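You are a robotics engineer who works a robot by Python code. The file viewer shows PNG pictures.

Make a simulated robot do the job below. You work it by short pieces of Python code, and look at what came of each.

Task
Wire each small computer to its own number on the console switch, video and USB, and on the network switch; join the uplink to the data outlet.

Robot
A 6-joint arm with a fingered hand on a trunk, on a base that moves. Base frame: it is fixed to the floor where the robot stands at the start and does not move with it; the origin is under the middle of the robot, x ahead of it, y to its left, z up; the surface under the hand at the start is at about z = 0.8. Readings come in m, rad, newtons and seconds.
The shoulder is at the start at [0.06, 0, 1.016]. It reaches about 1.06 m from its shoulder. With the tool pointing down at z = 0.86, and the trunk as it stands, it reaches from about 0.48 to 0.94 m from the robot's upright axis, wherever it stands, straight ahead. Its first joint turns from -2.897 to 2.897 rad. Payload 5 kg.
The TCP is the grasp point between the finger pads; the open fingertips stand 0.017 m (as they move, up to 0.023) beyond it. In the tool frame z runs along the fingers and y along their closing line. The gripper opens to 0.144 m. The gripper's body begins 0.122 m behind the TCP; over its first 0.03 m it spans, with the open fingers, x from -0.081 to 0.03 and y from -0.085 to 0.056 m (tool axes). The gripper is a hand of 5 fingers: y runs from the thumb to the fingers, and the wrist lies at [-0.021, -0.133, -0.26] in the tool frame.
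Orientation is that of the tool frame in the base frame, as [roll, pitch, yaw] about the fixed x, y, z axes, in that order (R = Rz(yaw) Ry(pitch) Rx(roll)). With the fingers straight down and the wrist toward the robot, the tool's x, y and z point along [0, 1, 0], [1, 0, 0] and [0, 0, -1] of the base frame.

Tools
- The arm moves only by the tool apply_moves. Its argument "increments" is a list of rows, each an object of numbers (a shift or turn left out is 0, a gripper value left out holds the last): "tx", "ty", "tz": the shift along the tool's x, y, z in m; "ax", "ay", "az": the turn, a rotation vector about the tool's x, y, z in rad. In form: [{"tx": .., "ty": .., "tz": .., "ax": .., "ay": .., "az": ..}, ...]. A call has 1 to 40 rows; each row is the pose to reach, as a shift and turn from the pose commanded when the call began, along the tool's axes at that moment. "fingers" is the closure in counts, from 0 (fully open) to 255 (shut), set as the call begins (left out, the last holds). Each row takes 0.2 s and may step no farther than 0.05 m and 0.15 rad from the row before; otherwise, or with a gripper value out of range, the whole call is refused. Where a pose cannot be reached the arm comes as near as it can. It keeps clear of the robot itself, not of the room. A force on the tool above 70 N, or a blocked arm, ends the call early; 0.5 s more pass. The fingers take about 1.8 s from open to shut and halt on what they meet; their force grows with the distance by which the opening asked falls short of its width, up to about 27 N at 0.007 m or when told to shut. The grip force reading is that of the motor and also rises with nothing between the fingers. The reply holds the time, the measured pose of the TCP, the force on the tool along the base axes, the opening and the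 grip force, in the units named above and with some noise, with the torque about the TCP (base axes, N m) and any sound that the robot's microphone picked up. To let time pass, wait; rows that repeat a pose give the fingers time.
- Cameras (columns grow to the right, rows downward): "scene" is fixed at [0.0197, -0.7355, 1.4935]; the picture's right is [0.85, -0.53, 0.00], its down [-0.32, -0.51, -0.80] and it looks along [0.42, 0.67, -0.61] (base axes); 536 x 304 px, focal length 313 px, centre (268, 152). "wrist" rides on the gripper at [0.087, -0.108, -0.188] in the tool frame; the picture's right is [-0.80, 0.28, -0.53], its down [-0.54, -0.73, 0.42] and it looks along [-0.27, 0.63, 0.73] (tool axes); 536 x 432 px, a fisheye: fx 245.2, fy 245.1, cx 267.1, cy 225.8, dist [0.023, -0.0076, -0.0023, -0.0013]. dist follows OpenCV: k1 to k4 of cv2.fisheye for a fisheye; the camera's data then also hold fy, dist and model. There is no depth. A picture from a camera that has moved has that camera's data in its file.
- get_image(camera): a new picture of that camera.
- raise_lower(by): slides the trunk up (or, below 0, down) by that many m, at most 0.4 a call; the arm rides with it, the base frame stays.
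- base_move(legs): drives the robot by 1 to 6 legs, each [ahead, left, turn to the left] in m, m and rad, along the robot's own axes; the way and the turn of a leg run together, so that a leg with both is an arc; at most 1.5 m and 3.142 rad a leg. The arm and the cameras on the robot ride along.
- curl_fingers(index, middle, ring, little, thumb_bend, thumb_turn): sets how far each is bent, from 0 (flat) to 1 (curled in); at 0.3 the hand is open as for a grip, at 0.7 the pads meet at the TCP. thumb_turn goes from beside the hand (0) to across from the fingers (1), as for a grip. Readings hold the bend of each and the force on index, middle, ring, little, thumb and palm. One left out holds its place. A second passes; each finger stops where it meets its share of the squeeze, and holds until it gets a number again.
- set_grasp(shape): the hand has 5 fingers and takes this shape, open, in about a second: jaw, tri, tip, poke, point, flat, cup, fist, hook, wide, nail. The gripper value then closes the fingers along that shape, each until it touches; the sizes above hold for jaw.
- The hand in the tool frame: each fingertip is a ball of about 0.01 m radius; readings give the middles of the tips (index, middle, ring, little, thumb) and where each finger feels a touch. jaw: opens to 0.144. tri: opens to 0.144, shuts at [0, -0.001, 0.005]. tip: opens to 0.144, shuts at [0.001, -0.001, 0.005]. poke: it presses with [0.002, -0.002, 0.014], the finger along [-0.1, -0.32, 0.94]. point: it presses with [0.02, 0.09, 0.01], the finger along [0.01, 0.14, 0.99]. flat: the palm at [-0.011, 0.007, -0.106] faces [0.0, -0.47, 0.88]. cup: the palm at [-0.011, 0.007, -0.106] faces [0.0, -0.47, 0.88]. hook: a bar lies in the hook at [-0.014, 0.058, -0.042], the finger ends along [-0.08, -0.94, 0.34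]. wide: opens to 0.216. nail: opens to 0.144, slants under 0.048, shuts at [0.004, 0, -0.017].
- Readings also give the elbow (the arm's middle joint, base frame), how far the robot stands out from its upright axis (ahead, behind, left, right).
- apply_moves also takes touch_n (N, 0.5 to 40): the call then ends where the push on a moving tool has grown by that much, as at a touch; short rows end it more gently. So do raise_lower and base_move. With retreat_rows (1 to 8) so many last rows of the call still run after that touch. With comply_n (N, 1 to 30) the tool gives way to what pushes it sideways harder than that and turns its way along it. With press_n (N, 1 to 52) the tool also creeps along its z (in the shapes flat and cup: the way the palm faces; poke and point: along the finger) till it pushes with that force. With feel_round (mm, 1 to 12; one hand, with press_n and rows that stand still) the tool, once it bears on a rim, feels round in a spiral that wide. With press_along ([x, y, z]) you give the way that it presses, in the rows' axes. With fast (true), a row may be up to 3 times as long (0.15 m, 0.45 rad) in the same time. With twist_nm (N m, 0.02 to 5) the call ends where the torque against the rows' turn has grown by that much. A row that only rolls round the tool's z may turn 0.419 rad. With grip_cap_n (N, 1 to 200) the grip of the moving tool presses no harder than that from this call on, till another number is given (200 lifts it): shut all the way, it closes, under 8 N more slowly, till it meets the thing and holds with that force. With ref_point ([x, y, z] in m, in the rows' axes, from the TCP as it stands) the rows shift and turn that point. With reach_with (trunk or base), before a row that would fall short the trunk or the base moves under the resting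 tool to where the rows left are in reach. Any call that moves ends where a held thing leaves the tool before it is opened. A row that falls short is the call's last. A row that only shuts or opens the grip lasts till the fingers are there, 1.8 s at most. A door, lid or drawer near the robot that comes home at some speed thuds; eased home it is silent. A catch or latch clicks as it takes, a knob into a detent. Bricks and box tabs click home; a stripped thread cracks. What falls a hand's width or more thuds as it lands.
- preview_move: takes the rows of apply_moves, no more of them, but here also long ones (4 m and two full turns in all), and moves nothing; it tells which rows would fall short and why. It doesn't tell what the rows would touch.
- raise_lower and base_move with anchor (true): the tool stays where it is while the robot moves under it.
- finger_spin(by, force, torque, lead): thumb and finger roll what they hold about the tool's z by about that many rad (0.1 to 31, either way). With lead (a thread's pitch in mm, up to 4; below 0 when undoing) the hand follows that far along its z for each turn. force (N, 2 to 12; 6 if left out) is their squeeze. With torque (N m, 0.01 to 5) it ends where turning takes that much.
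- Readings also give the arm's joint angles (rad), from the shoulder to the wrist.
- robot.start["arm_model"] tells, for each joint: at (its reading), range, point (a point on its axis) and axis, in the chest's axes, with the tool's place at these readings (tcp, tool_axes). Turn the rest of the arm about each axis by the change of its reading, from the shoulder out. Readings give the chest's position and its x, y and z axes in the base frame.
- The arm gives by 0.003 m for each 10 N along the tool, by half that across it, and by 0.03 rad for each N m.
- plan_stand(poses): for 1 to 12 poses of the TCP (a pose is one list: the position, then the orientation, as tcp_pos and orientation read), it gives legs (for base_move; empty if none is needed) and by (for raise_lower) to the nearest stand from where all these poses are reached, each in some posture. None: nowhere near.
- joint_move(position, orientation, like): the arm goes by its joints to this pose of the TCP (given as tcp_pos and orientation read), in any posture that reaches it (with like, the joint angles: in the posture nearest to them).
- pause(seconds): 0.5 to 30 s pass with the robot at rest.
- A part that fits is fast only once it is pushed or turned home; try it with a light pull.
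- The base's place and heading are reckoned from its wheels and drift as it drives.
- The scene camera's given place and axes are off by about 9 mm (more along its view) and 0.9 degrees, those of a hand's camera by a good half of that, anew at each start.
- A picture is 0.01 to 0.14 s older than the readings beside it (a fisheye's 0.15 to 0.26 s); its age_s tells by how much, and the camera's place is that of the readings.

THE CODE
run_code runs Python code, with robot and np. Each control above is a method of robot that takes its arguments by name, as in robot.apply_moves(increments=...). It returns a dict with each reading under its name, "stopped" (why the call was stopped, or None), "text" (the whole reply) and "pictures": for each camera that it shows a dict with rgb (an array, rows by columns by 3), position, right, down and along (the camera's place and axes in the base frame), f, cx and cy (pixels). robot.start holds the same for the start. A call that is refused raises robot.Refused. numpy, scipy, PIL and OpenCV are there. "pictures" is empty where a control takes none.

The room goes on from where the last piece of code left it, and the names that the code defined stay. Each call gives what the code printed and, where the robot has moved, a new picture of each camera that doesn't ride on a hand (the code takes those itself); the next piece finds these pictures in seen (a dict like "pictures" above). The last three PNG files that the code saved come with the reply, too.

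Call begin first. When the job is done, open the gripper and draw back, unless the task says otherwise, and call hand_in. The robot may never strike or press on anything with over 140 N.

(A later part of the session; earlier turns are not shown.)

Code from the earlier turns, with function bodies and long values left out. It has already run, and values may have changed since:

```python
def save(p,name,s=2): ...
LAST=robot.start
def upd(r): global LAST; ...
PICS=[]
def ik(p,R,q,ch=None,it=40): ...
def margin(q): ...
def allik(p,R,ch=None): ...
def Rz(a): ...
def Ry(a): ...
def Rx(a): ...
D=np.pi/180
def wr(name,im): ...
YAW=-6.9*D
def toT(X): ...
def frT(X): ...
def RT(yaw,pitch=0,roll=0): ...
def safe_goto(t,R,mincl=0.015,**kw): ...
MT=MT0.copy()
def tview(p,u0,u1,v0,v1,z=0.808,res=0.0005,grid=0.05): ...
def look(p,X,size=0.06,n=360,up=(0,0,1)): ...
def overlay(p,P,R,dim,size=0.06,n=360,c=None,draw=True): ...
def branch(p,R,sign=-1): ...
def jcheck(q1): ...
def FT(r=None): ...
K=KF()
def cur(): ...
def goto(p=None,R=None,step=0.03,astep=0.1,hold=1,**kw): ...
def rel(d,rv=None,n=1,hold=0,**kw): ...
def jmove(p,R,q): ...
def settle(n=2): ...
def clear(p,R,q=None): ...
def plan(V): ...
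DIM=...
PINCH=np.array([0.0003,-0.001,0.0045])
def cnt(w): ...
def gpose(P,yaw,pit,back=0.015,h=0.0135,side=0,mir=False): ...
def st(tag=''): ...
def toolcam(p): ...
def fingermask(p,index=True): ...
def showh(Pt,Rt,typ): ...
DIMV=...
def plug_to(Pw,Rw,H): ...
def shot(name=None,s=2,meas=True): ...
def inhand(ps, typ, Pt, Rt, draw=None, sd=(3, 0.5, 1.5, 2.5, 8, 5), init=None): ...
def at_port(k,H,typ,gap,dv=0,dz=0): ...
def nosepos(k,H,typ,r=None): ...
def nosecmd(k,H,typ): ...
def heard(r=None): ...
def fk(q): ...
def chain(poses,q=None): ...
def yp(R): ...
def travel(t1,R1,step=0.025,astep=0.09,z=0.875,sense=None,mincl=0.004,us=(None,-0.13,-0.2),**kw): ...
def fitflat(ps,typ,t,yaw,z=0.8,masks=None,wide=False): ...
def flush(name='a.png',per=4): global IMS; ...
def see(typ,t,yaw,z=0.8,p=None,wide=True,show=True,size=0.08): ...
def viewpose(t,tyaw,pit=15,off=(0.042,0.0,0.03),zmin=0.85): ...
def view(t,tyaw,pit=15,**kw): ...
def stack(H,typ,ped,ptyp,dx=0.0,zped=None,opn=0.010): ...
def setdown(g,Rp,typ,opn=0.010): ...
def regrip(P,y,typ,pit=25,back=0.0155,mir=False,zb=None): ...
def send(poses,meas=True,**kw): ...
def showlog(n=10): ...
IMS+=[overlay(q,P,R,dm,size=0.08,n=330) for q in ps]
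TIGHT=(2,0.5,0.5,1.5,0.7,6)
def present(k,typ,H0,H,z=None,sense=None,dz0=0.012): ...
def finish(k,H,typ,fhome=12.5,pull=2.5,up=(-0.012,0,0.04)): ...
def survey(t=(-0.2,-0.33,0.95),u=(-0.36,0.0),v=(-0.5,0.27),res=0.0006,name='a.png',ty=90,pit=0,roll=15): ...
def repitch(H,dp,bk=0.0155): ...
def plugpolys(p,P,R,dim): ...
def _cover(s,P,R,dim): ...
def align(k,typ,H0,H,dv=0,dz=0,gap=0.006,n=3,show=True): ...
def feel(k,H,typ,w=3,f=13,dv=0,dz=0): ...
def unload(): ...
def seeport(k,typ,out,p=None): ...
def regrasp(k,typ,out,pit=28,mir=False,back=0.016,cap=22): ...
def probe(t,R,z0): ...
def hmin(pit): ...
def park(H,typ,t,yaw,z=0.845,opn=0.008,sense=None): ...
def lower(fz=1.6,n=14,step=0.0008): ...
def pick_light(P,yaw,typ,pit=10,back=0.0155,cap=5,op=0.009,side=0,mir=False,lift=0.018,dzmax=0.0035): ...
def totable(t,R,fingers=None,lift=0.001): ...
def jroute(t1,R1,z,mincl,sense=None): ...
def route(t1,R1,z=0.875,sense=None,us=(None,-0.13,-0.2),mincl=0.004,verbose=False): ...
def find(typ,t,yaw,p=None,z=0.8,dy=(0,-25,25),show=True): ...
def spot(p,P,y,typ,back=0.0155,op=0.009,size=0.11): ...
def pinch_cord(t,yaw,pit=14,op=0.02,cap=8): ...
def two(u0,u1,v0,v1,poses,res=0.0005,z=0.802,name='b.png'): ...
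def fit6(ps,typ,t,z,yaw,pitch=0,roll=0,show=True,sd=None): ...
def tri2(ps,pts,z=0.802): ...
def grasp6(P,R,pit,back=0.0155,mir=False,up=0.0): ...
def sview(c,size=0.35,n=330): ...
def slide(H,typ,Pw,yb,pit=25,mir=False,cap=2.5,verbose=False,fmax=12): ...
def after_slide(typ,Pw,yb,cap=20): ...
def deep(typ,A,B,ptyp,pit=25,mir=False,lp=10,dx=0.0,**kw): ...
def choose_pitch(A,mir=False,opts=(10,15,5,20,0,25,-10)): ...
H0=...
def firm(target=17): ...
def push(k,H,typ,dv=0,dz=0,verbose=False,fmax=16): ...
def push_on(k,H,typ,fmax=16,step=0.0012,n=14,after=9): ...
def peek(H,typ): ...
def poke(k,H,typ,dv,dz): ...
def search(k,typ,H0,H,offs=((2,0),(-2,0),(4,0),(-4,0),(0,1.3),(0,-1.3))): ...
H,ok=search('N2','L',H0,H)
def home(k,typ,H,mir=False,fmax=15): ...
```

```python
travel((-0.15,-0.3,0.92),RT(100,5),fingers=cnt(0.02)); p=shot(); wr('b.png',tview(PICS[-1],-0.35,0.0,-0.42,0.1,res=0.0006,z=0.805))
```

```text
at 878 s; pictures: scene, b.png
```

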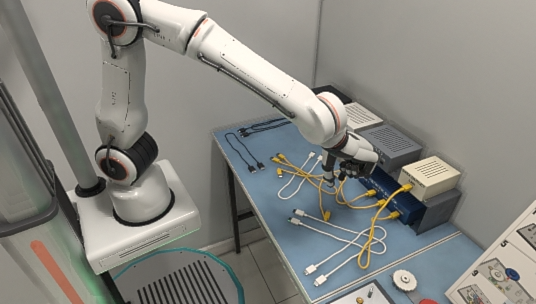

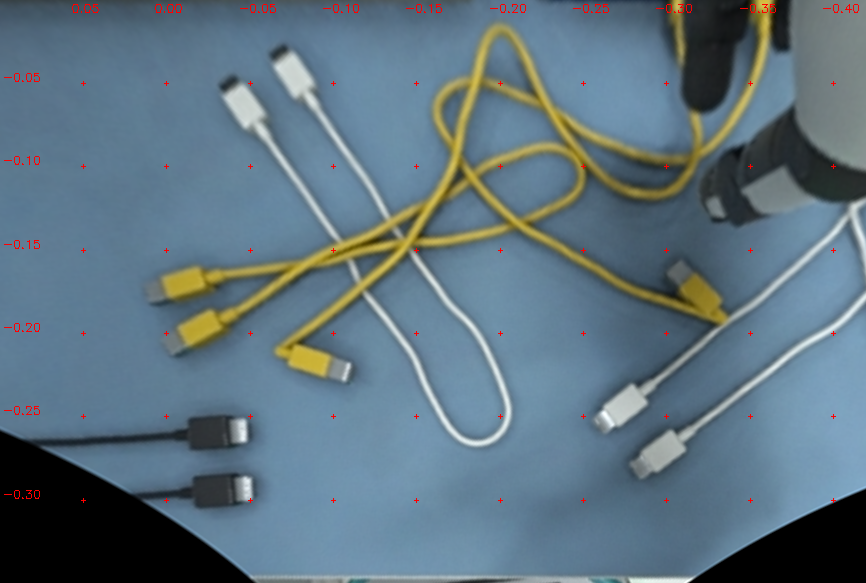

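```python
try:
    print(totable((-0.1935,0.013),RT(12,10),252,lift=0.002)); rel((-0.008,0,0),n=3); rel((0.012,0,0),n=3); rel((0,-0.008,0),n=2); rel((0.022,0,0),n=5); rel((-0.005,0.004,0),n=1); rel((0,0,0.03),n=3)
    p=view((-0.19,-0.02),120); wr('b.png',tview(PICS[-1],-0.3,-0.1,-0.15,0.08,res=0.0005,z=0.805))
finally: flush()
```

```text
0.8229
at 906 s; pictures: scene, b.png
```

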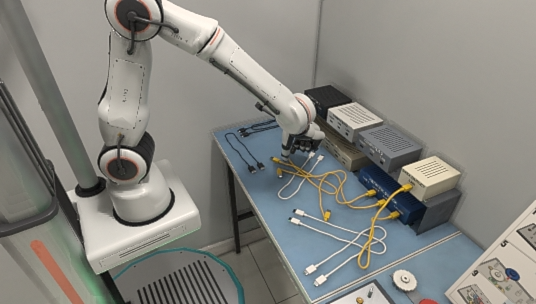

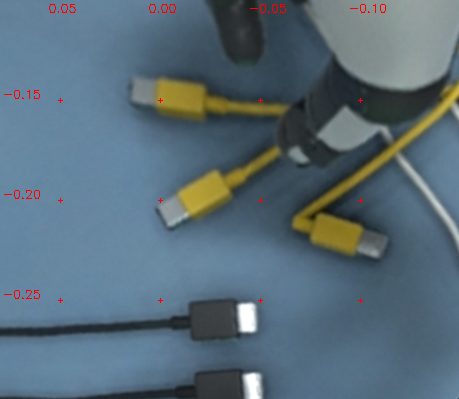

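```python
def insert(k,typ,H0,H,mir=False):
    H=align(k,typ,H0,H); g=min(LAST['finger forces'][0],LAST['finger forces'][4])
    ok=poke(k,H,typ,0.0004,0.0007)>1.7
    if not ok: H,ok=search(k,typ,H0,H,offs=((2.7,0),(-1.5,0),(4.5,0),(-3.5,0),(0.8,1.4),(0.8,-1.4)))
    if not ok: peek(H,typ); raise RuntimeError('no entry')
    return home(k,typ,H,mir),H
try:
    p=view((-0.175,-0.025),110); A=find('L',(-0.202,-0.012),122,p,show=False); B=find('L',(-0.1485,0.0),86,p,show=False); spot(p,*A,'L'); spot(p,*B,'L')
    H0,H=deep('L',A,B,'L',lp=choose_pitch(A))
    H=present('N1','L',H0,H,z=0.93,sense=-1); save(PICS[-1],'b.png',1)
    print(insert('N1','L',H0,H)[0])
finally: flush()
```

```text
find L [-0.2044 -0.0137  0.8056] yaw 121.2 [0.08]
find L [-0.1495 -0.0006  0.8056] yaw 83.6 [0.07]
picked dz 0.6 zt 0.8182 f 5.0 w 0.0069 ff 4.7 4.5 [[0.3, 7.0, 7.5], [0.2, -7.0, 7.0]]
slide h 0.8171 [(24.5, 25.0, 2.1), (22.8, 24.6, 5.8), (21.2, 24.3, 6.8), (19.5, 22.0, 6.8), (17.9, 21.1, 6.7), (16.2, 17.7, 6.2), (14.6, 17.2, 6.3), (14.6, 18.2, 3.5)]
see L [-0.151  -0.0002  0.8168] yaw 86.8 [0.21]
  nose [25.7 -2.5 16.7] roll -0.2 yaw 3.1 pitch 25.1 contacts in plug [[-15.3, -8.0, -0.4], [-15.7, 6.2, 0.1]]
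firm 10.8 10.8
  nose [26.  -2.1 16.9] roll -1.0 yaw 1.8 pitch 25.1 contacts in plug [[-15.7, -7.2, -0.6], [-15.6, 6.5, 0.8]]
at N1 T [-0.0605 -0.2623  0.8372] F [ 0.  -0.3 -0.6] w 0.0047 ff [9.9, 9.9] tips [[1.0, 14.1, 6.5], [1.1, -16.5, 4.9]] touch [[0.0012, 0.0071, 0.0064], None, None, None, [0.0011, -0.0064, 0.0048]] 
  nose [26.  -1.7 16.8] roll -0.4 yaw 3.0 pitch 25.2 contacts in plug [[-16.3, -7.3, -0.6], [-15.1, 7.0, 0.1]]
  nose [26.2 -2.8 16.7] roll -0.5 yaw 5.0 pitch 25.2 contacts in plug [[-14.8, -6.1, -0.1], [-15.3, 8.1, -1.2]]
  nose [26.2 -2.8 16.7] roll -0.3 yaw 4.8 pitch 25.2 contacts in plug [[-16.1, -6.7, -0.8], [-14.5, 7.7, -0.2]]
poke 0.4 0.7 [[-1.0, 0.9, 0.3], [-2.6, -0.1, -0.3], [-0.4, 1.4, 1.2]] depth 4.8
push_on 6.2:2.6 7.4:4.5 8.6:5.0 9.8:6.7 11.0:8.3 12.2:10.4 13.4:9.9 14.6:10.0 15.8:10.4* [11.2 -0.2  0.6]
home [12.6  1.   1.3] [-15.   -0.    0.2] []
pull [10.6  0.9  0.9] [ 3.9  1.2 -1. ]
True
at 985 s; pictures: scene, b.png, a.png
```

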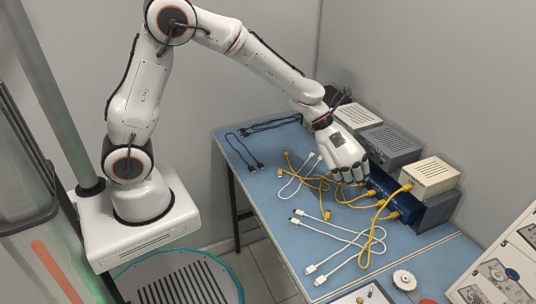

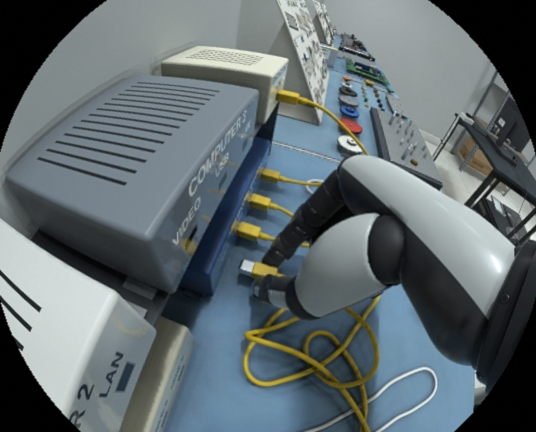

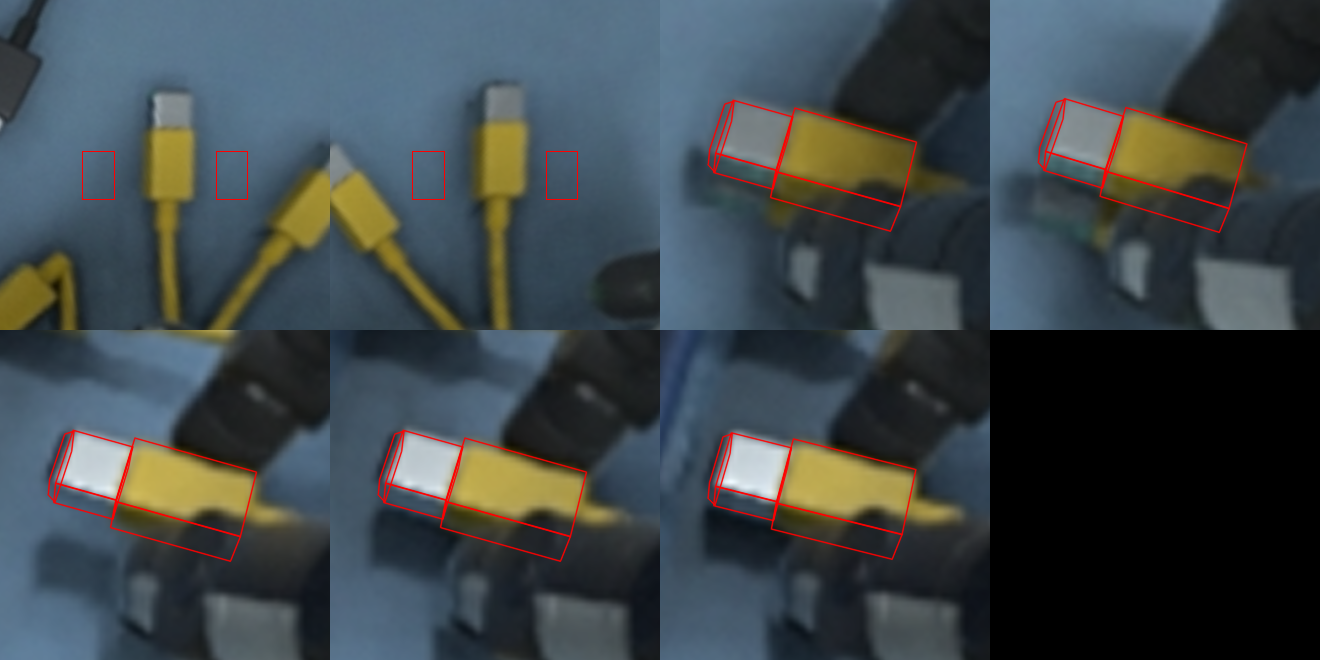

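```python
def sv(t=(-0.2,-0.45,0.92),ty=95,pit=0,u=(-0.35,0.0),v=(-0.42,0.1),res=0.0006):
    travel(t,RT(ty,pit),z=0.9,fingers=cnt(0.02)); p=shot(); wr('b.png',tview(PICS[-1],*u,*v,res=res,z=0.805)); return p
p=sv((-0.2,-0.38,0.95))
```

```text
at 992 s; pictures: scene, b.png
```

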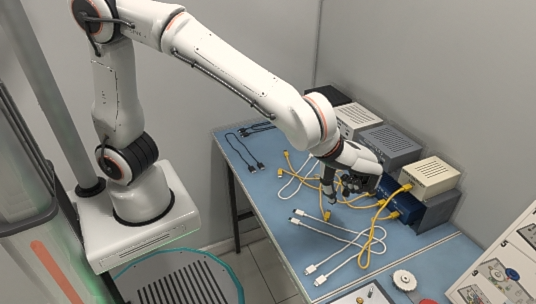

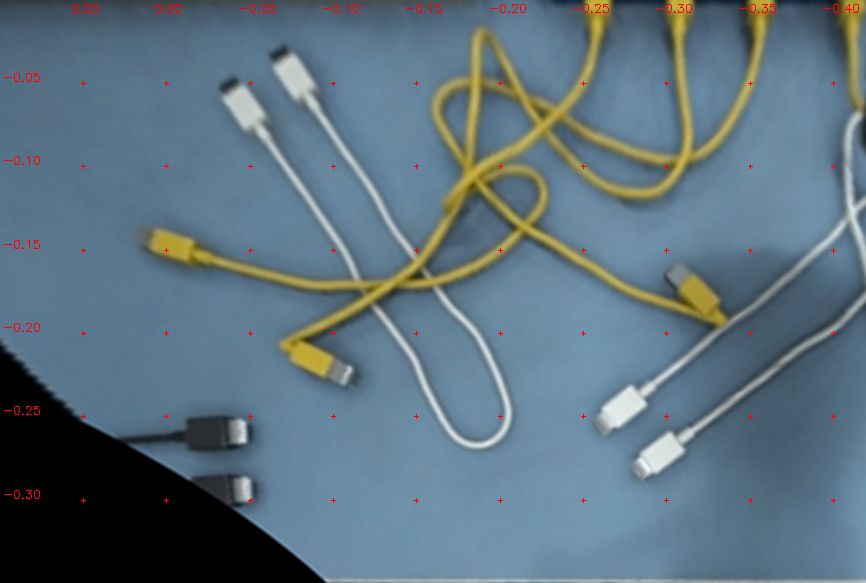

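```python
try:
    pa_=p; p=view((-0.175,-0.318),45); A=find('L',(-0.171,-0.313),43,p); spot(p,*A,'L'); P,R=fit6([p,pa_],'L',toT(A[0])[:2]-0.008*np.array([np.cos(A[1]*D),np.sin(A[1]*D)]),0.807,A[1])
finally: flush()
```

```text
find L [-0.1705 -0.3113  0.8056] yaw 45.1 [0.45]
fit6 [-0.1716 -0.3107  0.8076] yaw,pitch,roll [44.4  1.3  3.1] [0.46 0.31]
at 998 s; pictures: scene, a.png
```

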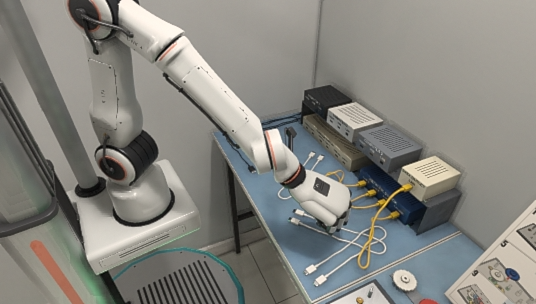

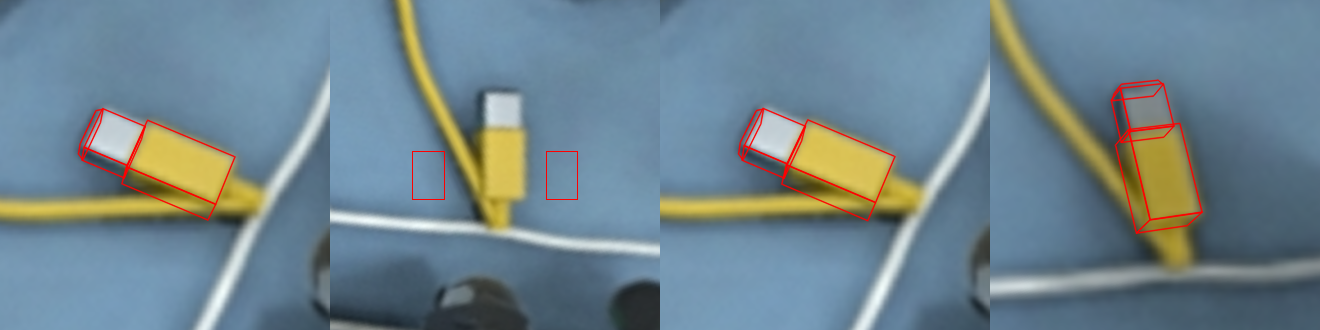

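```python
try:
    B=find('U',(-0.2788,-0.2887),129,pa_,show=False)
    H0,H=deep('L',A,B,'U',lp=choose_pitch(A))
    H=present('C3L','L',H0,H,z=0.92,sense=-1,dz0=0.005); save(PICS[-1],'b.png',1)
    print(insert('C3L','L',H0,H)[0])
finally: flush()
```

```text
find U [-0.2791 -0.2882  0.804 ] yaw 126.9 [0.16]
REFUSED [-0.1815 -0.3238  0.8451] [ 0.66  0.08  0.    2.3  -0.15  0.12  0.39] 0.24341839926713815 0.5838842210419459 1.261090693456614e-05 {'table': 0.031, 'dev': 0.134, 'wall': 0.3, 'back': 0.267}
Traceback (most recent call last):
  File "code103", line 4, in <module>
    H0,H=deep('L',A,B,'U',lp=choose_pitch(A))
         ~~~~^^^^^^^^^^^^^^^^^^^^^^^^^^^^^^^^
  File "code92", line 28, in deep
    H=pick_light(*A,typ,pit=lp,mir=mir,**kw); Pw,yb,g,Rp=stack(H,typ,B,ptyp,dx); slide(H,typ,Pw,yb,pit,mir); return after_slide(typ,Pw,yb)
  File "code70", line 10, in pick_light
    elif safe_goto(toT(g+[0,0,0.028]),Rp,mincl=0.004,fingers=fg,grip_cap_n=cap) is None: raise RuntimeError('unsafe')
                                                                                         ^^^^^^^^^^^^^^^^^^^^^^^^^^^^
RuntimeError: unsafe
at 998 s; pictures: none, as the robot has not moved
```

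```python
print(LAST['joint angles'])
for pit in (10,5,0,-5,-10,20,30):
    g,Rp=gpose(*A,pit); print(pit,np.round(branch(g,Rp,1),2),np.round(branch(g+[0,0,0.04],Rp,1),2))
def choose_pitch(A,mir=False,opts=(10,15,5,20,0,25,-5,30,-10)):
    for pit in opts:
        g,Rp=gpose(*A,pit,mir=mir); q=branch(g,Rp,np.sign(LAST['joint angles'][5])); q2=None if q is None else ik(g+[0,0,0.045],Rp,q)[0]
        if q is not None and min(margin(q),margin(q2))>0.06 and min(abs(q[5]),abs(q2[5]))>0.2 and min(v for k,v in clear(g+[0,0,0.01],Rp,q).items())>0.005: return pit
    raise RuntimeError('no pitch')
print(choose_pitch(A))
```

```text
[0.826, 0.054, 0.0, 2.328, 1.049, 0.201, -0.915]
10 [ 0.66  0.14  0.    2.31 -0.45  0.03  0.73] [ 0.66  0.05  0.    2.29 -0.13  0.16  0.35]
5 [ 0.61  0.14  0.    2.29 -1.08  0.15  1.3 ] [ 0.61  0.06  0.    2.27 -0.64  0.24  0.81]
0 [ 0.55  0.15  0.    2.27 -1.18  0.28  1.32] [ 0.55  0.07  0.    2.24 -0.88  0.35  0.98]
-5 [ 0.5   0.17  0.    2.24 -1.24  0.4   1.31] [ 0.5   0.09  0.    2.22 -1.02  0.46  1.04]
-10 [ 0.44  0.19  0.    2.21 -1.29  0.52  1.28] [ 0.44  0.12  0.    2.19 -1.12  0.57  1.06]
20 [ 0.78  0.16  0.    2.34  1.8   0.23 -1.6 ] [ 0.78  0.06  0.    2.32  1.25  0.23 -1.04]
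30 [ 0.89  0.21  0.    2.36  1.79  0.49 -1.71] [ 0.89  0.11  0.    2.35  1.54  0.46 -1.43]
20
at 998 s; pictures: none, as the robot has not moved
```

```python
try:
    H0,H=deep('L',A,B,'U',lp=22)
    H=present('C3L','L',H0,H,z=0.92,sense=-1,dz0=0.005); save(PICS[-1],'b.png',1)
    print(insert('C3L','L',H0,H)[0])
finally: flush()
```

```text
picked dz 0.9 zt 0.8193 f 2.7 w 0.0106 ff 2.4 2.4 [[-0.5, 6.3, 7.8], [-0.5, -8.0, 7.1]]
STOP stopped in row 24: the held thing left the tool; the commanded pose is now the measured one
5]
robot x, y, heading: [0.0016, -0.0021, -0.0]
stands out: [0.504, 0.319, 0.319, 0.483]
chest position: [0.0007, -0.0006, 1.0163]
chest axes: [[1.0, 0.0, -0.0005], [0.0, 1.0, 0.0007], [0.0005, -0.0007, 1.0]]
stopped in row 24: the held thing left the tool; the commanded pose is now the measured one 0.025556478905441674
Traceback (most recent call last):
  File "code105", line 3, in <module>
    H0,H=deep('L',A,B,'U',lp=22)
         ~~~~^^^^^^^^^^^^^^^^^^^
  File "code92", line 28, in deep
    H=pick_light(*A,typ,pit=lp,mir=mir,**kw); Pw,yb,g,Rp=stack(H,typ,B,ptyp,dx); slide(H,typ,Pw,yb,pit,mir); return after_slide(typ,Pw,yb)
                                                         ~~~~~^^^^^^^^^^^^^^^^^
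  File "code46", line 29, in stack
    else: travel(toT(g+[0,0,0.01]),Rp,z=0.86,step=0.015,astep=0.07)
          ~~~~~~^^^^^^^^^^^^^^^^^^^^^^^^^^^^^^^^^^^^^^^^^^^^^^^^^^^
  File "code44", line 45, in travel
    if r['stopped'] or e>0.006: print(r['text'][-300:],e); raise RuntimeError('travel failed')
                                                           ^^^^^^^^^^^^^^^^^^^^^^^^^^^^^^^^^^^
RuntimeError: travel failed
at 1015 s; pictures: scene
```

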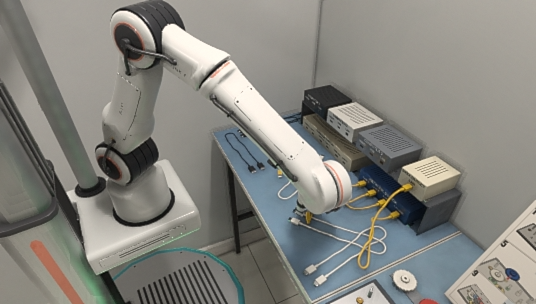

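```python
print(heard()); p=view((-0.25,-0.30),130); wr('b.png',tview(PICS[-1],-0.34,-0.12,-0.4,-0.16,res=0.0004,z=0.806))
```

```text
[]
at 1018 s; pictures: scene, b.png
```

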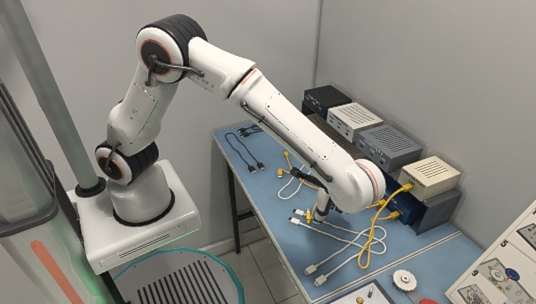

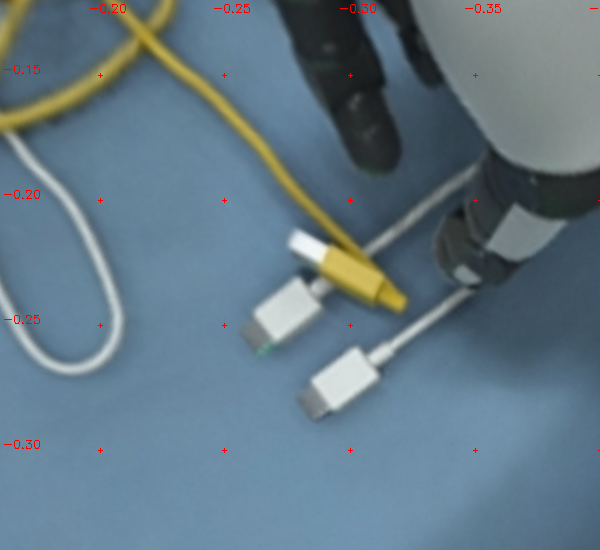

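```python
try:
    pa_=p; p=view((-0.23,-0.30),75,10); P,R=fit6([p,pa_],'L',(-0.229,-0.297),0.811,60,0,90); spot(p,P,60,'Ls'); print(LAST['joint angles'])
finally: flush()
```

```text
fit6 [-0.2275 -0.2929  0.8152] yaw,pitch,roll [ 63.3 -12.5  89.1] [0.44 0.4 ]
[0.972, 0.094, 0.0, 2.257, 0.88, 0.635, -1.543]
at 1023 s; pictures: scene, a.png
```

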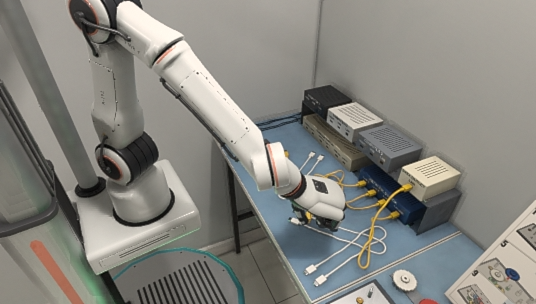

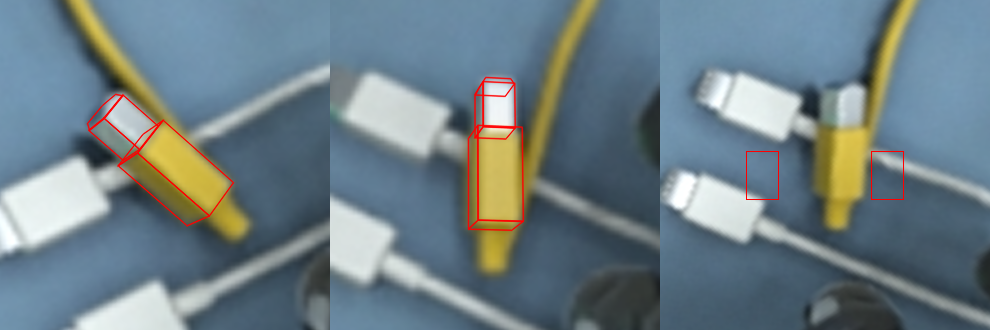

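```python
def topple_here(typ,sg,gap=0.012):
    # fingers straddle a plug on edge; sg=+1: the thumb pushes it toward the index, -1: the reverse
    rel((0,0,0),hold=3,fingers=cnt(DIM[typ][2]+2*gap)); lower(n=6); rel((0,0,0.0006)); d=K.R[:,1]@Rz(YAW)*sg; d[2]=0
    rel(d*(gap-0.001),n=3); rel(d*(DIM[typ][2]+0.005)+[0,0,0.0065],n=10,hold=1); rel(-d*0.003+[0,0,0.03],n=3)
try:
    Rt=RT(63,22); g=P+R@[-0.014,0,0]; g[2]=0.8165; g=g-Rt@PINCH; safe_goto(toT(g+[0,0,0.025]),Rt,fingers=cnt(0.02),grip_cap_n=10); settle(1); goto(g+[0,0,0.002],Rt,step=0.005); lower(n=4); print(toT(K.p),FT())
    H=(K.R.T@(P-K.p),K.R.T@R); rel((0,0,0),hold=3,fingers=255,grip_cap_n=10); rel((0,0,0.02),n=4,hold=1); st()
    Rw=Rz(YAW+168*D)@Rx(90*D); Pw=frT((-0.19,-0.283,0.807)); g,Rp=plug_to(Pw,Rw,H); Rp=RT(168,10); g=Pw-Rp@H[0]; print(toT(g))
    travel(toT(g+[0,0,0.012]),Rp,z=0.85,step=0.012,astep=0.07); st(); lower(n=18); print(toT(K.p)); peek((H[0],H[1]@Rx(-90*D)),'Ls')
    topple_here('L',-1); p=view((-0.185,-0.29),150); wr('b.png',tview(PICS[-1],-0.3,-0.1,-0.38,-0.18,res=0.0004,z=0.806))
finally: flush()
```

```text
[-0.2338 -0.3076  0.819 ] [ 0.8199 -0.0273  0.79  ]
 T [-0.2332 -0.3086  0.8388] F [0.3 0.3 0.1] w 0.0036 ff [11.2, 11.2] tips [[1.8, 11.9, 5.1], [-0.6, -15.1, 3.7]] touch [[0.0015, 0.004, 0.0048], None, None, None, [0.0003, -0.0067, 0.0052]] 
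[-0.1753 -0.285   0.814 ]
 T [-0.175  -0.2847  0.8247] F [ 0.6  1.1 -0.4] w 0.0036 ff [11.1, 11.2] tips [[2.2, 11.4, 5.9], [-0.6, -15.1, 3.7]] touch [[0.001, 0.0043, 0.0051], None, None, None, [0.0006, -0.0072, 0.005]] 
[-0.1752 -0.2848  0.8162]
at 1061 s; pictures: scene, b.png, a.png
```

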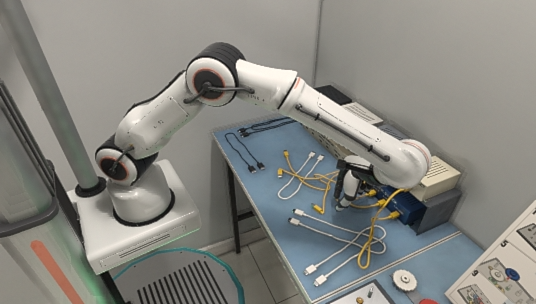

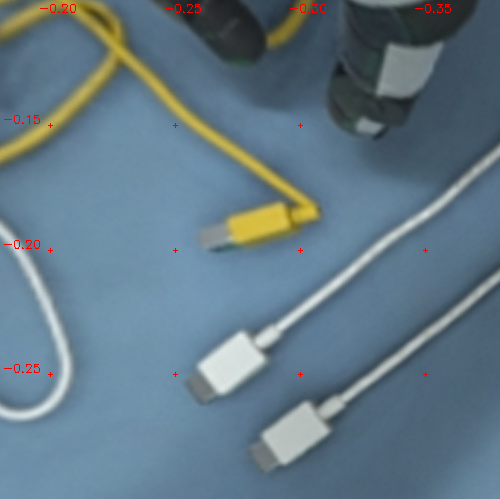

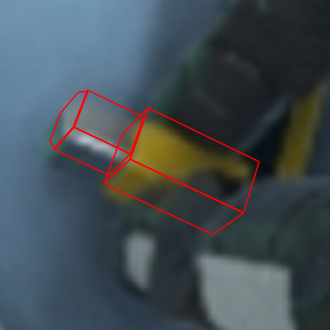

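```python
def which(ps,typ,t,y):
    out=[]
    for ty in (typ,typ+'s'):
        P,R,dm,yy,c_=fitflat(ps,ty,t,y,0.8,[fingermask(q) for q in ps],True); print(ty,toT(P),round(yy,1),c_); IMS.append(overlay(ps[-1],P,R,dm,size=0.06,n=330)); out.append((P,yy))
    return out
try:
    pa_=p; p=view((-0.19,-0.28),100,10); o=which([pa_,p],'L',(-0.193,-0.273),103); spot(p,*o[1],'Ls')
finally: flush()
```

```text
L [-0.1922 -0.2752  0.8056] 104.8 [0.4  0.42]
Ls [-0.1939 -0.276   0.807 ] 107.1 [0.25 0.29]
at 1066 s; pictures: scene, a.png
```

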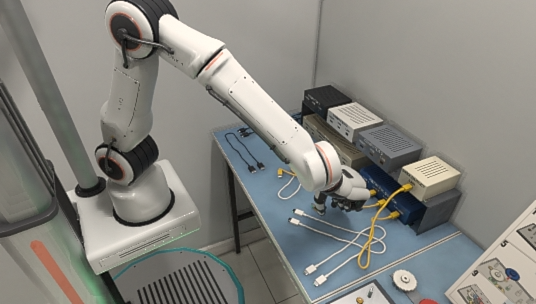

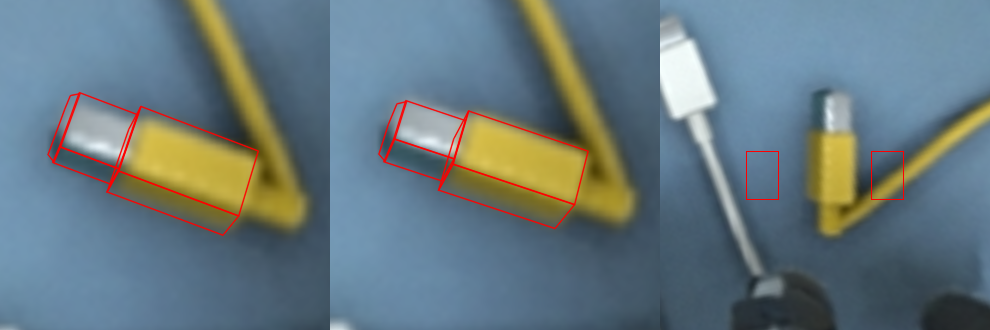

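```python
try:
    P,y=o[1]; H=pick_light(P,y,'Ls',pit=10,back=0.011,cap=9,dzmax=0.006)
    Pw=frT((-0.308,-0.232,0.807)); g,Rp=plug_to(Pw,Rz(YAW+175*D),H); travel(toT(g+[0,0,0.012]),Rp,z=0.845,step=0.01,astep=0.06); st(); lower(n=18); print(toT(K.p)); peek(H,'Ls')
    rel((0,0,0),hold=3,fingers=cnt(0.03)); p=shot(); P,y=find('Ls',(-0.308,-0.232),175,p)
finally: flush()
```

```text
picked dz 2.5 zt 0.8196 f 3.6 w 0.0071 ff 8.4 8.4 [[1.7, 5.5, 5.8], [-0.6, -5.0, 3.9]]
 T [-0.2953 -0.2317  0.8314] F [ 0.3 -0.5  1.1] w 0.0071 ff [8.4, 8.4] tips [[0.6, 14.6, 5.5], [0.2, -12.6, 4.6]] touch [[0.0018, 0.0059, 0.0059], None, None, None, [-0.0015, -0.0056, 0.0041]] 
[-0.2954 -0.2318  0.8171]
find Ls [-0.307  -0.2306  0.807 ] yaw 174.7 [0.15]
at 1099 s; pictures: scene, a.png
```

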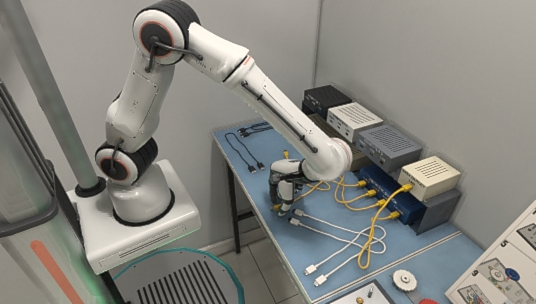

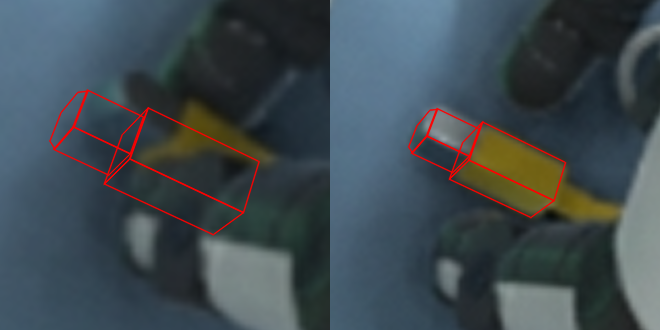

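```python
try:
    topple_here('L',1); p=view((-0.305,-0.225),170,15); o=which([p],'L',(-0.307,-0.219),175); spot(p,*o[0],'L')
finally: flush()
```

```text
L [-0.3066 -0.2167  0.8056] 179.6 [0.11]
Ls [-0.3068 -0.2189  0.807 ] 182.6 [0.21]
at 1109 s; pictures: scene, a.png
```

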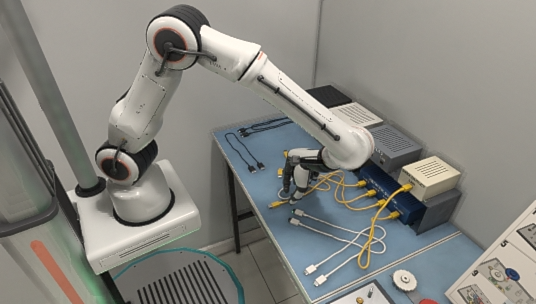

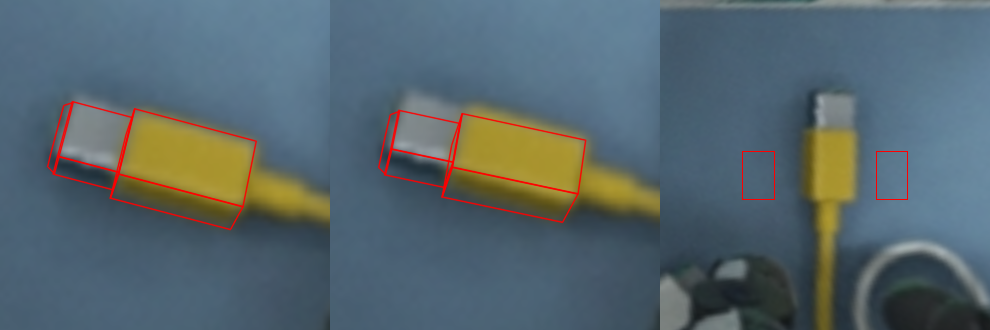

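```python
def deep(typ,A,B,ptyp,pit=25,mir=False,lp=10,dx=0.0,cap=6.5,**kw):
    H=pick_light(*A,typ,pit=lp,mir=mir,cap=5,**kw); rel((0,0,0),hold=2,fingers=255,grip_cap_n=cap); print('light',LAST['finger forces'][0],LAST['finger forces'][4])
    Pw,yb,g,Rp=stack(H,typ,B,ptyp,dx); slide(H,typ,Pw,yb,pit,mir); return after_slide(typ,Pw,yb)
try:
    A=o[0]; B=find('U',(-0.279,-0.288),128,p,show=False)
    H0,H=deep('L',A,B,'U',lp=choose_pitch(A)); print(LAST['width'],LAST['bend'],LAST['finger_force'])
    if LAST['finger forces'][0]<16:
        r=upd(robot.curl_fingers(index=0.8,thumb_bend=0.8)); st('curl'); print(LAST['bend'],LAST['finger_force']); shot(); H=inhand([PICS[-1]],'L',*H0,IMS,sd=TIGHT); showh(*H,'L')
finally: flush()
```

```text
find U [-0.2798 -0.2894  0.804 ] yaw 126.0 [0.08]
picked dz 0.7 zt 0.8177 f 5.3 w 0.005 ff 4.6 4.3 [[2.3, 5.1, 6.5], [-0.2, -9.1, 8.9]]
light 4.5 4.3
STOP stopped in row 2: the held thing left the tool; the commanded pose is now the measured one
Traceback (most recent call last):
  File "code112", line 7, in <module>
    H0,H=deep('L',A,B,'U',lp=choose_pitch(A)); print(LAST['width'],LAST['bend'],LAST['finger_force'])
         ~~~~^^^^^^^^^^^^^^^^^^^^^^^^^^^^^^^^
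  File "code112", line 4, in deep
    Pw,yb,g,Rp=stack(H,typ,B,ptyp,dx); slide(H,typ,Pw,yb,pit,mir); return after_slide(typ,Pw,yb)
               ~~~~~^^^^^^^^^^^^^^^^^
  File "code46", line 31, in stack
    if contacts() is None: raise RuntimeError('lost')
                           ^^^^^^^^^^^^^^^^^^^^^^^^^^
RuntimeError: lost
at 1129 s; pictures: scene
```

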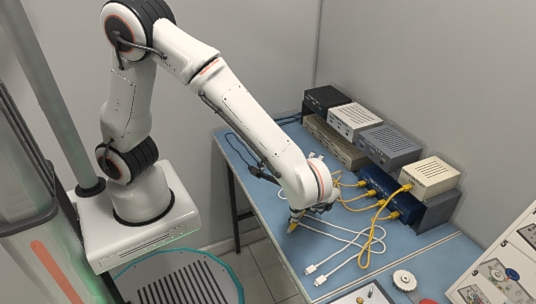

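```python
try:
    showlog(7); rel((0,0,0),hold=2,fingers=cnt(0.026)); rel((0,0,0.02),n=2); pa_=view((-0.28,-0.29),128,15); p=view((-0.28,-0.30),170,15)
    IMS+=[look(q,frT((-0.275,-0.293,0.81)),0.09,330) for q in (pa_,p)]
finally: flush()
```

```text
1119.6 [-289.8 -215.6  815.6] [ 0.7 -0.8  1.8] [0. 0. 0.] [-0.  -1.8  5.3] 5.2 9.9 1.0151 {} []
1120.8 [-289.8 -215.6  833.6] [-1.1 -0.4  0.6] [-0.4 -0.1  0.3] [-0.6  0.1  0.2] 4.6 4.3 1.0151 {} []
1121.5 [-290.2 -215.7  833.9] [-0.7 -0.3  0.1] [0. 0. 0.] [ 0.1  0.5 -0.5] 4.5 4.3 1.0151 {'fingers': 255, 'grip_cap_n': 6.5} []
1125.8 [-269.4 -302.4  835.7] [ 1.2  1.1 -1.1] [ 0.7  0.7 -0.8] [0.6 0.2 0.1] 3.9 3.4 1.0151 {} []
1126.9 [-269.4 -302.4  830.7] [ 0.3 -0.6  4.8] [ 0.3 -0.6  4.8] [ 0.5 -0.7  0.2] 0.0 0.0 1.015 {} []
1127.6 [-269.1 -303.1  837. ] [ 0.6 -0.1 -0.4] [ 0.3 -0.1 -0.3] [-0.5 -0.3 -0.7] 0.0 0.0 1.0151 {} []
1128.9 [-268.7 -303.1  835.2] [-0.2  0.5  0.1] [-0.1  0.2  0. ] [-0.5  0.8  0.1] 0.1 0.0 1.0151 {} []
at 1141 s; pictures: scene, a.png
```

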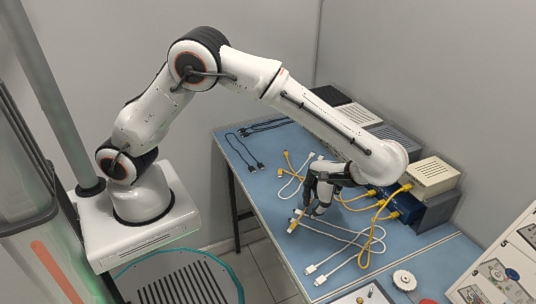

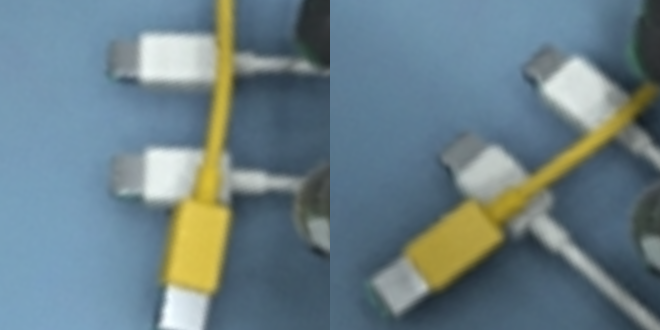

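```python
def flip(t=(-0.14,-0.3,1.03),yaw=55,pit=10):
    sg=-np.sign(LAST['joint angles'][5]); travel(t,RT(yaw if sg<0 else 30,pit if sg<0 else 45),z=0.95)
    R1=RT(70,25) if sg<0 else RT(40,5); q1=branch(frT(t),R1,sg); cl=jcheck(q1); print(np.round(q1,2),cl)
    assert min(cl[0].values())>0.06 and margin(q1)>0.05
    jmove(frT(t),R1,q1)
try:
    P,R=fit6([pa_,p],'L',(-0.291,-0.311),0.809,212,10,0); flip(); print(np.round(branch(*grasp6(P,R,30),-1),2))
finally: flush()
```

```text
fit6 [-0.2984 -0.3185  0.8049] yaw,pitch,roll [-150.6   10.6  -17.1] [0.43 0.34]
[ 0.84  0.03  0.    1.91 -2.08 -0.97  2.74] ({'table': 0.216, 'dev': 0.113, 'wall': 0.271, 'back': 0.143}, array([-0.14  , -0.4388,  1.0299]), array([-0.0358, -0.3   ,  1.1495]))
[0.843, 0.035, 0.0, 1.906, -2.079, -0.976, 2.737] None
[ 0.67  0.87  0.    1.33 -2.04 -2.49  1.48]
at 1153 s; pictures: scene, a.png
```

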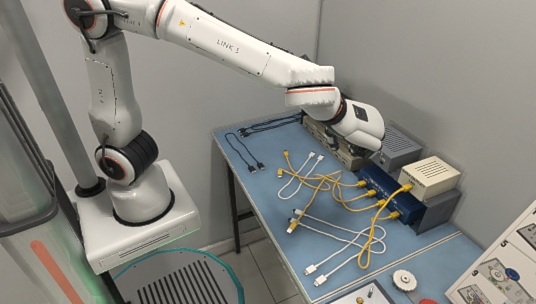

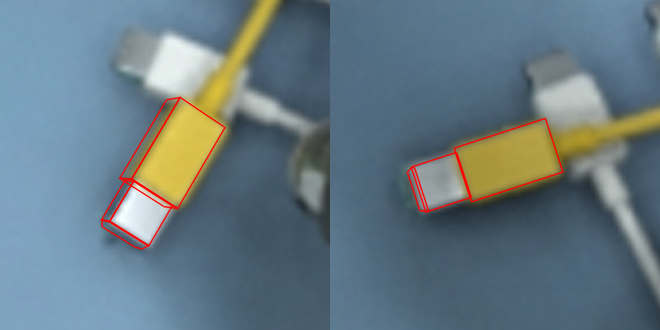

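```python
try:
    pc_=view((-0.295,-0.316),208,18); print(LAST['joint angles']); P,R=fit6([pa_,p,pc_],'L',(-0.291,-0.314),0.808,209,11.5,0); spot(pc_,P,209,'L',back=0.013)
finally: flush()
```

```text
[0.599, 0.656, 0.0, 1.464, -2.267, -2.129, 1.421]
fit6 [-0.2987 -0.3193  0.8065] yaw,pitch,roll [-152.1   10.2  -13.3] [0.31 0.22 0.22]
at 1162 s; pictures: scene, a.png
```

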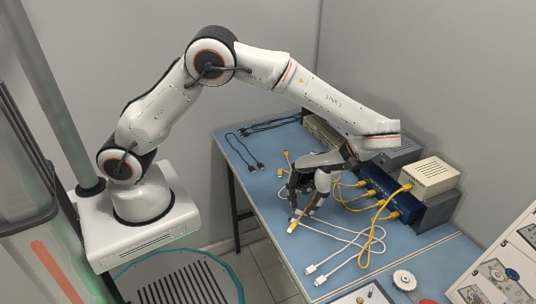

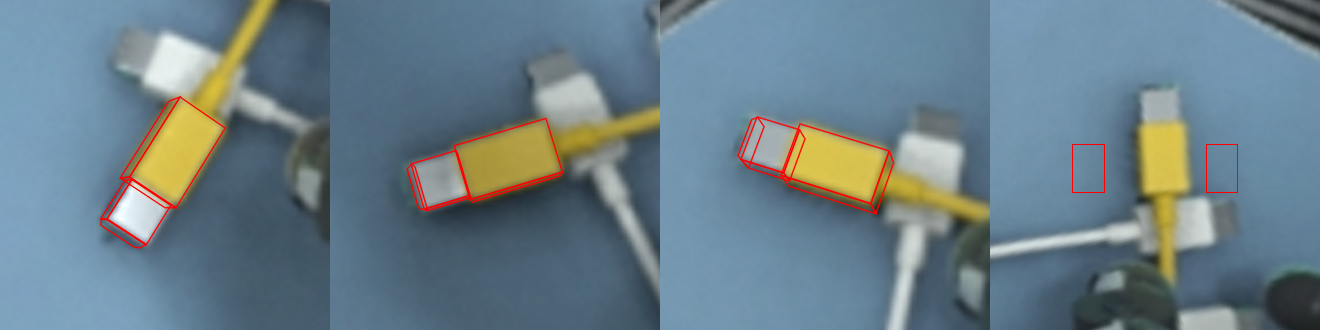

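```python
try:
    y=208; Rt=RT(y,13); g=P+R@[-0.0145,0,0]; g[2]=0.8135; g=g-Rt@PINCH; safe_goto(toT(g+[0,0,0.025]),Rt,fingers=cnt(0.023),grip_cap_n=9); settle(1); goto(g+[0,0,0.003],Rt,step=0.005); lower(n=7)
    rel((0,0,0),hold=3,fingers=255,grip_cap_n=9); zt=(LAST['tcp_pos'][2]+K.p[2]+FT()[2]/2200)/2; H=(K.R.T@(P-np.r_[K.p[:2],zt]),K.R.T@Rz(YAW+y*D)@Ry(10*D)); rel((0,0,0.02),n=4,hold=1); st(); showh(*H,'L'); peek(H,'L')
    B=(B[0],B[1]); Pw,yb,g,Rp=stack(H,'L',B,'U'); peek(H,'L'); slide(H,'L',Pw,yb,25); H0,H=after_slide('L',Pw,yb); print(LAST['width'],LAST['bend'],LAST['finger_force'])
    if LAST['finger forces'][0]<16:
        r=upd(robot.curl_fingers(index=0.8,thumb_bend=0.8)); st('curl'); print(LAST['bend'],LAST['finger_force']); shot(); H=inhand([PICS[-1]],'L',*H0,IMS,sd=TIGHT); showh(*H,'L')
finally: flush()
```

```text
T [-0.2846 -0.3114  0.8364] F [-0.1  0.6  0.2] w 0.007 ff [4.5, 4.7] tips [[1.7, 13.1, 6.2], [0.6, -18.0, 6.0]] touch [[0.001, 0.0055, 0.0067], None, None, None, [0.0026, -0.0092, 0.0028]] 
  nose [23.8 -0.5 19. ] roll -0.1 yaw 0.0 pitch 23.0 contacts in plug [[-13.8, -6.0, 2.5], [-13.8, 8.7, 6.7]]
slide h 0.8151 [(17.2, 18.1, 0.8), (15.7, 17.3, 4.1), (14.1, 15.4, 4.7), (12.6, 14.5, 5.3), (12.6, 14.1, 5.8)]
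see L [-0.2827 -0.2893  0.8136] yaw 130.8 [0.36]
  nose [26.1 -3.3 17.7] roll -0.0 yaw 4.9 pitch 25.0 contacts in plug [[-16.1, -5.9, 0.4], [-14.0, 8.2, 1.3]]
firm 8.4 8.4
  nose [26.4 -7.1 17.6] roll -0.1 yaw 11.0 pitch 25.0 contacts in plug [[-17.7, -7.0, 0.1], [-15.0, 6.3, 0.8]]
0.0071 [0.68, 1.0, 1.0, 1.0, 0.67, 1.0] 8.8
curl T [-0.2687 -0.3039  0.8297] F [0.  0.  0.1] w 0.0145 ff [10.9, 10.7] tips [[4.3, 17.2, 6.6], [3.3, -12.6, 2.9]] touch [[0.003, 0.0111, 0.0069], None, None, None, [0.0028, -0.0042, 0.005]] 
[0.64, 1.0, 1.0, 1.0, 0.67, 1.0] 11.3
  nose [26.7 -2.5 17.7] roll 0.2 yaw 13.1 pitch 25.1 contacts in plug [[-17.4, -6.8, 0.4], [-13.8, 7.8, 1.6]]
at 1198 s; pictures: scene, a.png
```

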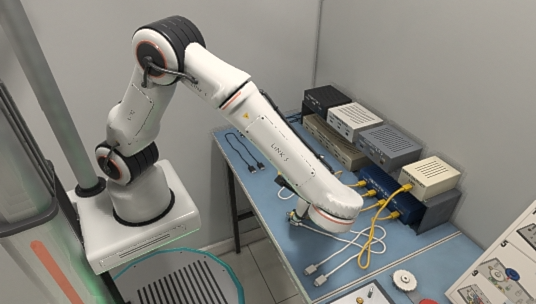

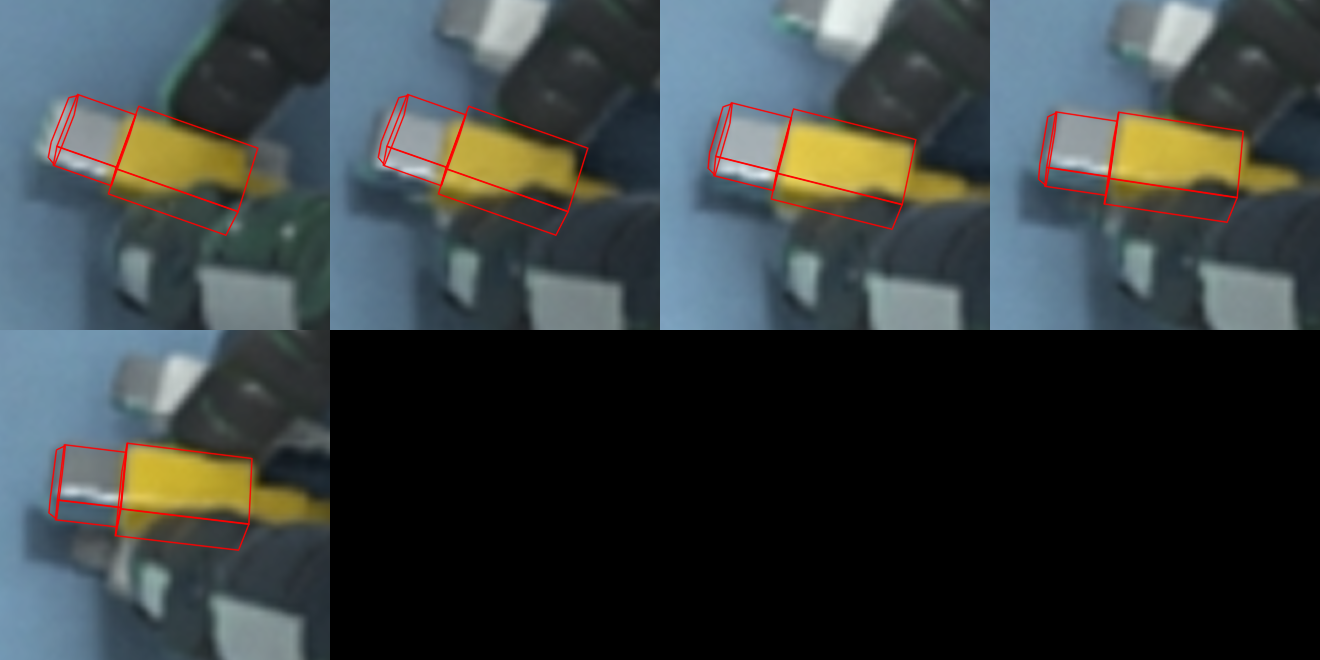

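```python
try:
    rel((0,0,0),hold=3,fingers=255,grip_cap_n=200); st()
    H=present('C3L','L',H0,H,z=0.90,sense=-1,dz0=0.005); save(PICS[-1],'b.png',1)
    print(insert('C3L','L',H0,H)[0])
finally: flush()
```

```text
T [-0.2687 -0.3039  0.8297] F [ 0.3 -0.1 -0.1] w 0.0076 ff [11.9, 11.8] tips [[1.2, 13.5, 6.5], [0.2, -14.5, 3.8]] touch [[0.0001, 0.0071, 0.0059], None, None, None, [0.0011, -0.007, 0.005]] 
NO ROUTE [-0.0614 -0.3002  0.9412] (np.float64(-13.091809491499587), np.float64(25.116014267765603))
Traceback (most recent call last):
  File "code117", line 4, in <module>
    H=present('C3L','L',H0,H,z=0.90,sense=-1,dz0=0.005); save(PICS[-1],'b.png',1)
  File "code51", line 7, in present
    g,Rp=at_port(k,H,typ,0.03,0,dz0); travel(toT(g),Rp,z=z or max(0.865,g[2]),step=0.018,astep=0.08,sense=sense); st('at '+k)
                                      ~~~~~~^^^^^^^^^^^^^^^^^^^^^^^^^^^^^^^^^^^^^^^^^^^^^^^^^^^^^^^^^^^^^^^^^^^^
  File "code44", line 41, in travel
    if ps is None: print('NO ROUTE',t1,yp(R1)); raise RuntimeError('no route')
                                                ^^^^^^^^^^^^^^^^^^^^^^^^^^^^^^
RuntimeError: no route
at 1199 s; pictures: scene
```

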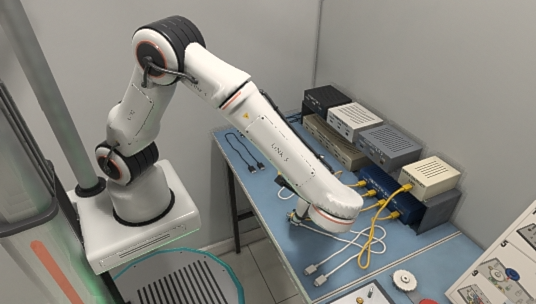

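```python
g,Rp=at_port('C3L',H,'L',0.03,0,0.005); print(LAST['joint angles'],[np.round(q,2) for q in allik(g,Rp) if q[3]>0])
for V in ([((-0.26,-0.3,0.87),RT(126,25)),((-0.16,-0.3,0.88),RT(75,35)),((-0.1,-0.3,0.89),RT(35,48)),((-0.08,-0.3,0.92),RT(0,45)),(toT(g),Rp)],):
    plan(V)
```

```text
[0.988, 0.496, 0.0, 1.82, -1.983, -1.524, 1.873] [array([ 0.24,  0.24,  0.  ,  1.88, -1.22,  1.07,  2.1 ]), array([ 0.24,  0.24,  0.  ,  1.88,  2.5 , -1.07, -0.47])]
q [ 0.97  0.44  0.    1.79 -1.96 -1.6   1.97] margin 0.76 jump 0.03 err 0.0000 {'table': 0.03, 'dev': 0.16, 'wall': 0.407, 'back': 0.293}
q [ 0.95  0.31  0.    2.03 -1.68 -1.02  2.2 ] margin 0.53 jump 0.04 err 0.0000 {'table': 0.057, 'dev': 0.104, 'wall': 0.374, 'back': 0.237}
q [ 0.77  0.18  0.    2.33 -0.77 -0.58  1.81] margin 0.24 jump 0.10 err 0.0000 {'table': 0.068, 'dev': 0.078, 'wall': 0.328, 'back': 0.211}
q [ 0.35  0.09  0.    2.31  1.46 -0.58  0.26] margin 0.19 jump 0.23 err 0.0000 {'table': 0.08, 'dev': 0.067, 'wall': 0.282, 'back': 0.2}
q [ 0.24  0.24  0.    1.88  2.5  -1.07 -0.47] margin 0.30 jump 0.17 err 0.0000 {'table': 0.11, 'dev': 0.047, 'wall': 0.28, 'back': 0.141}
at 1199 s; pictures: none, as the robot has not moved
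```

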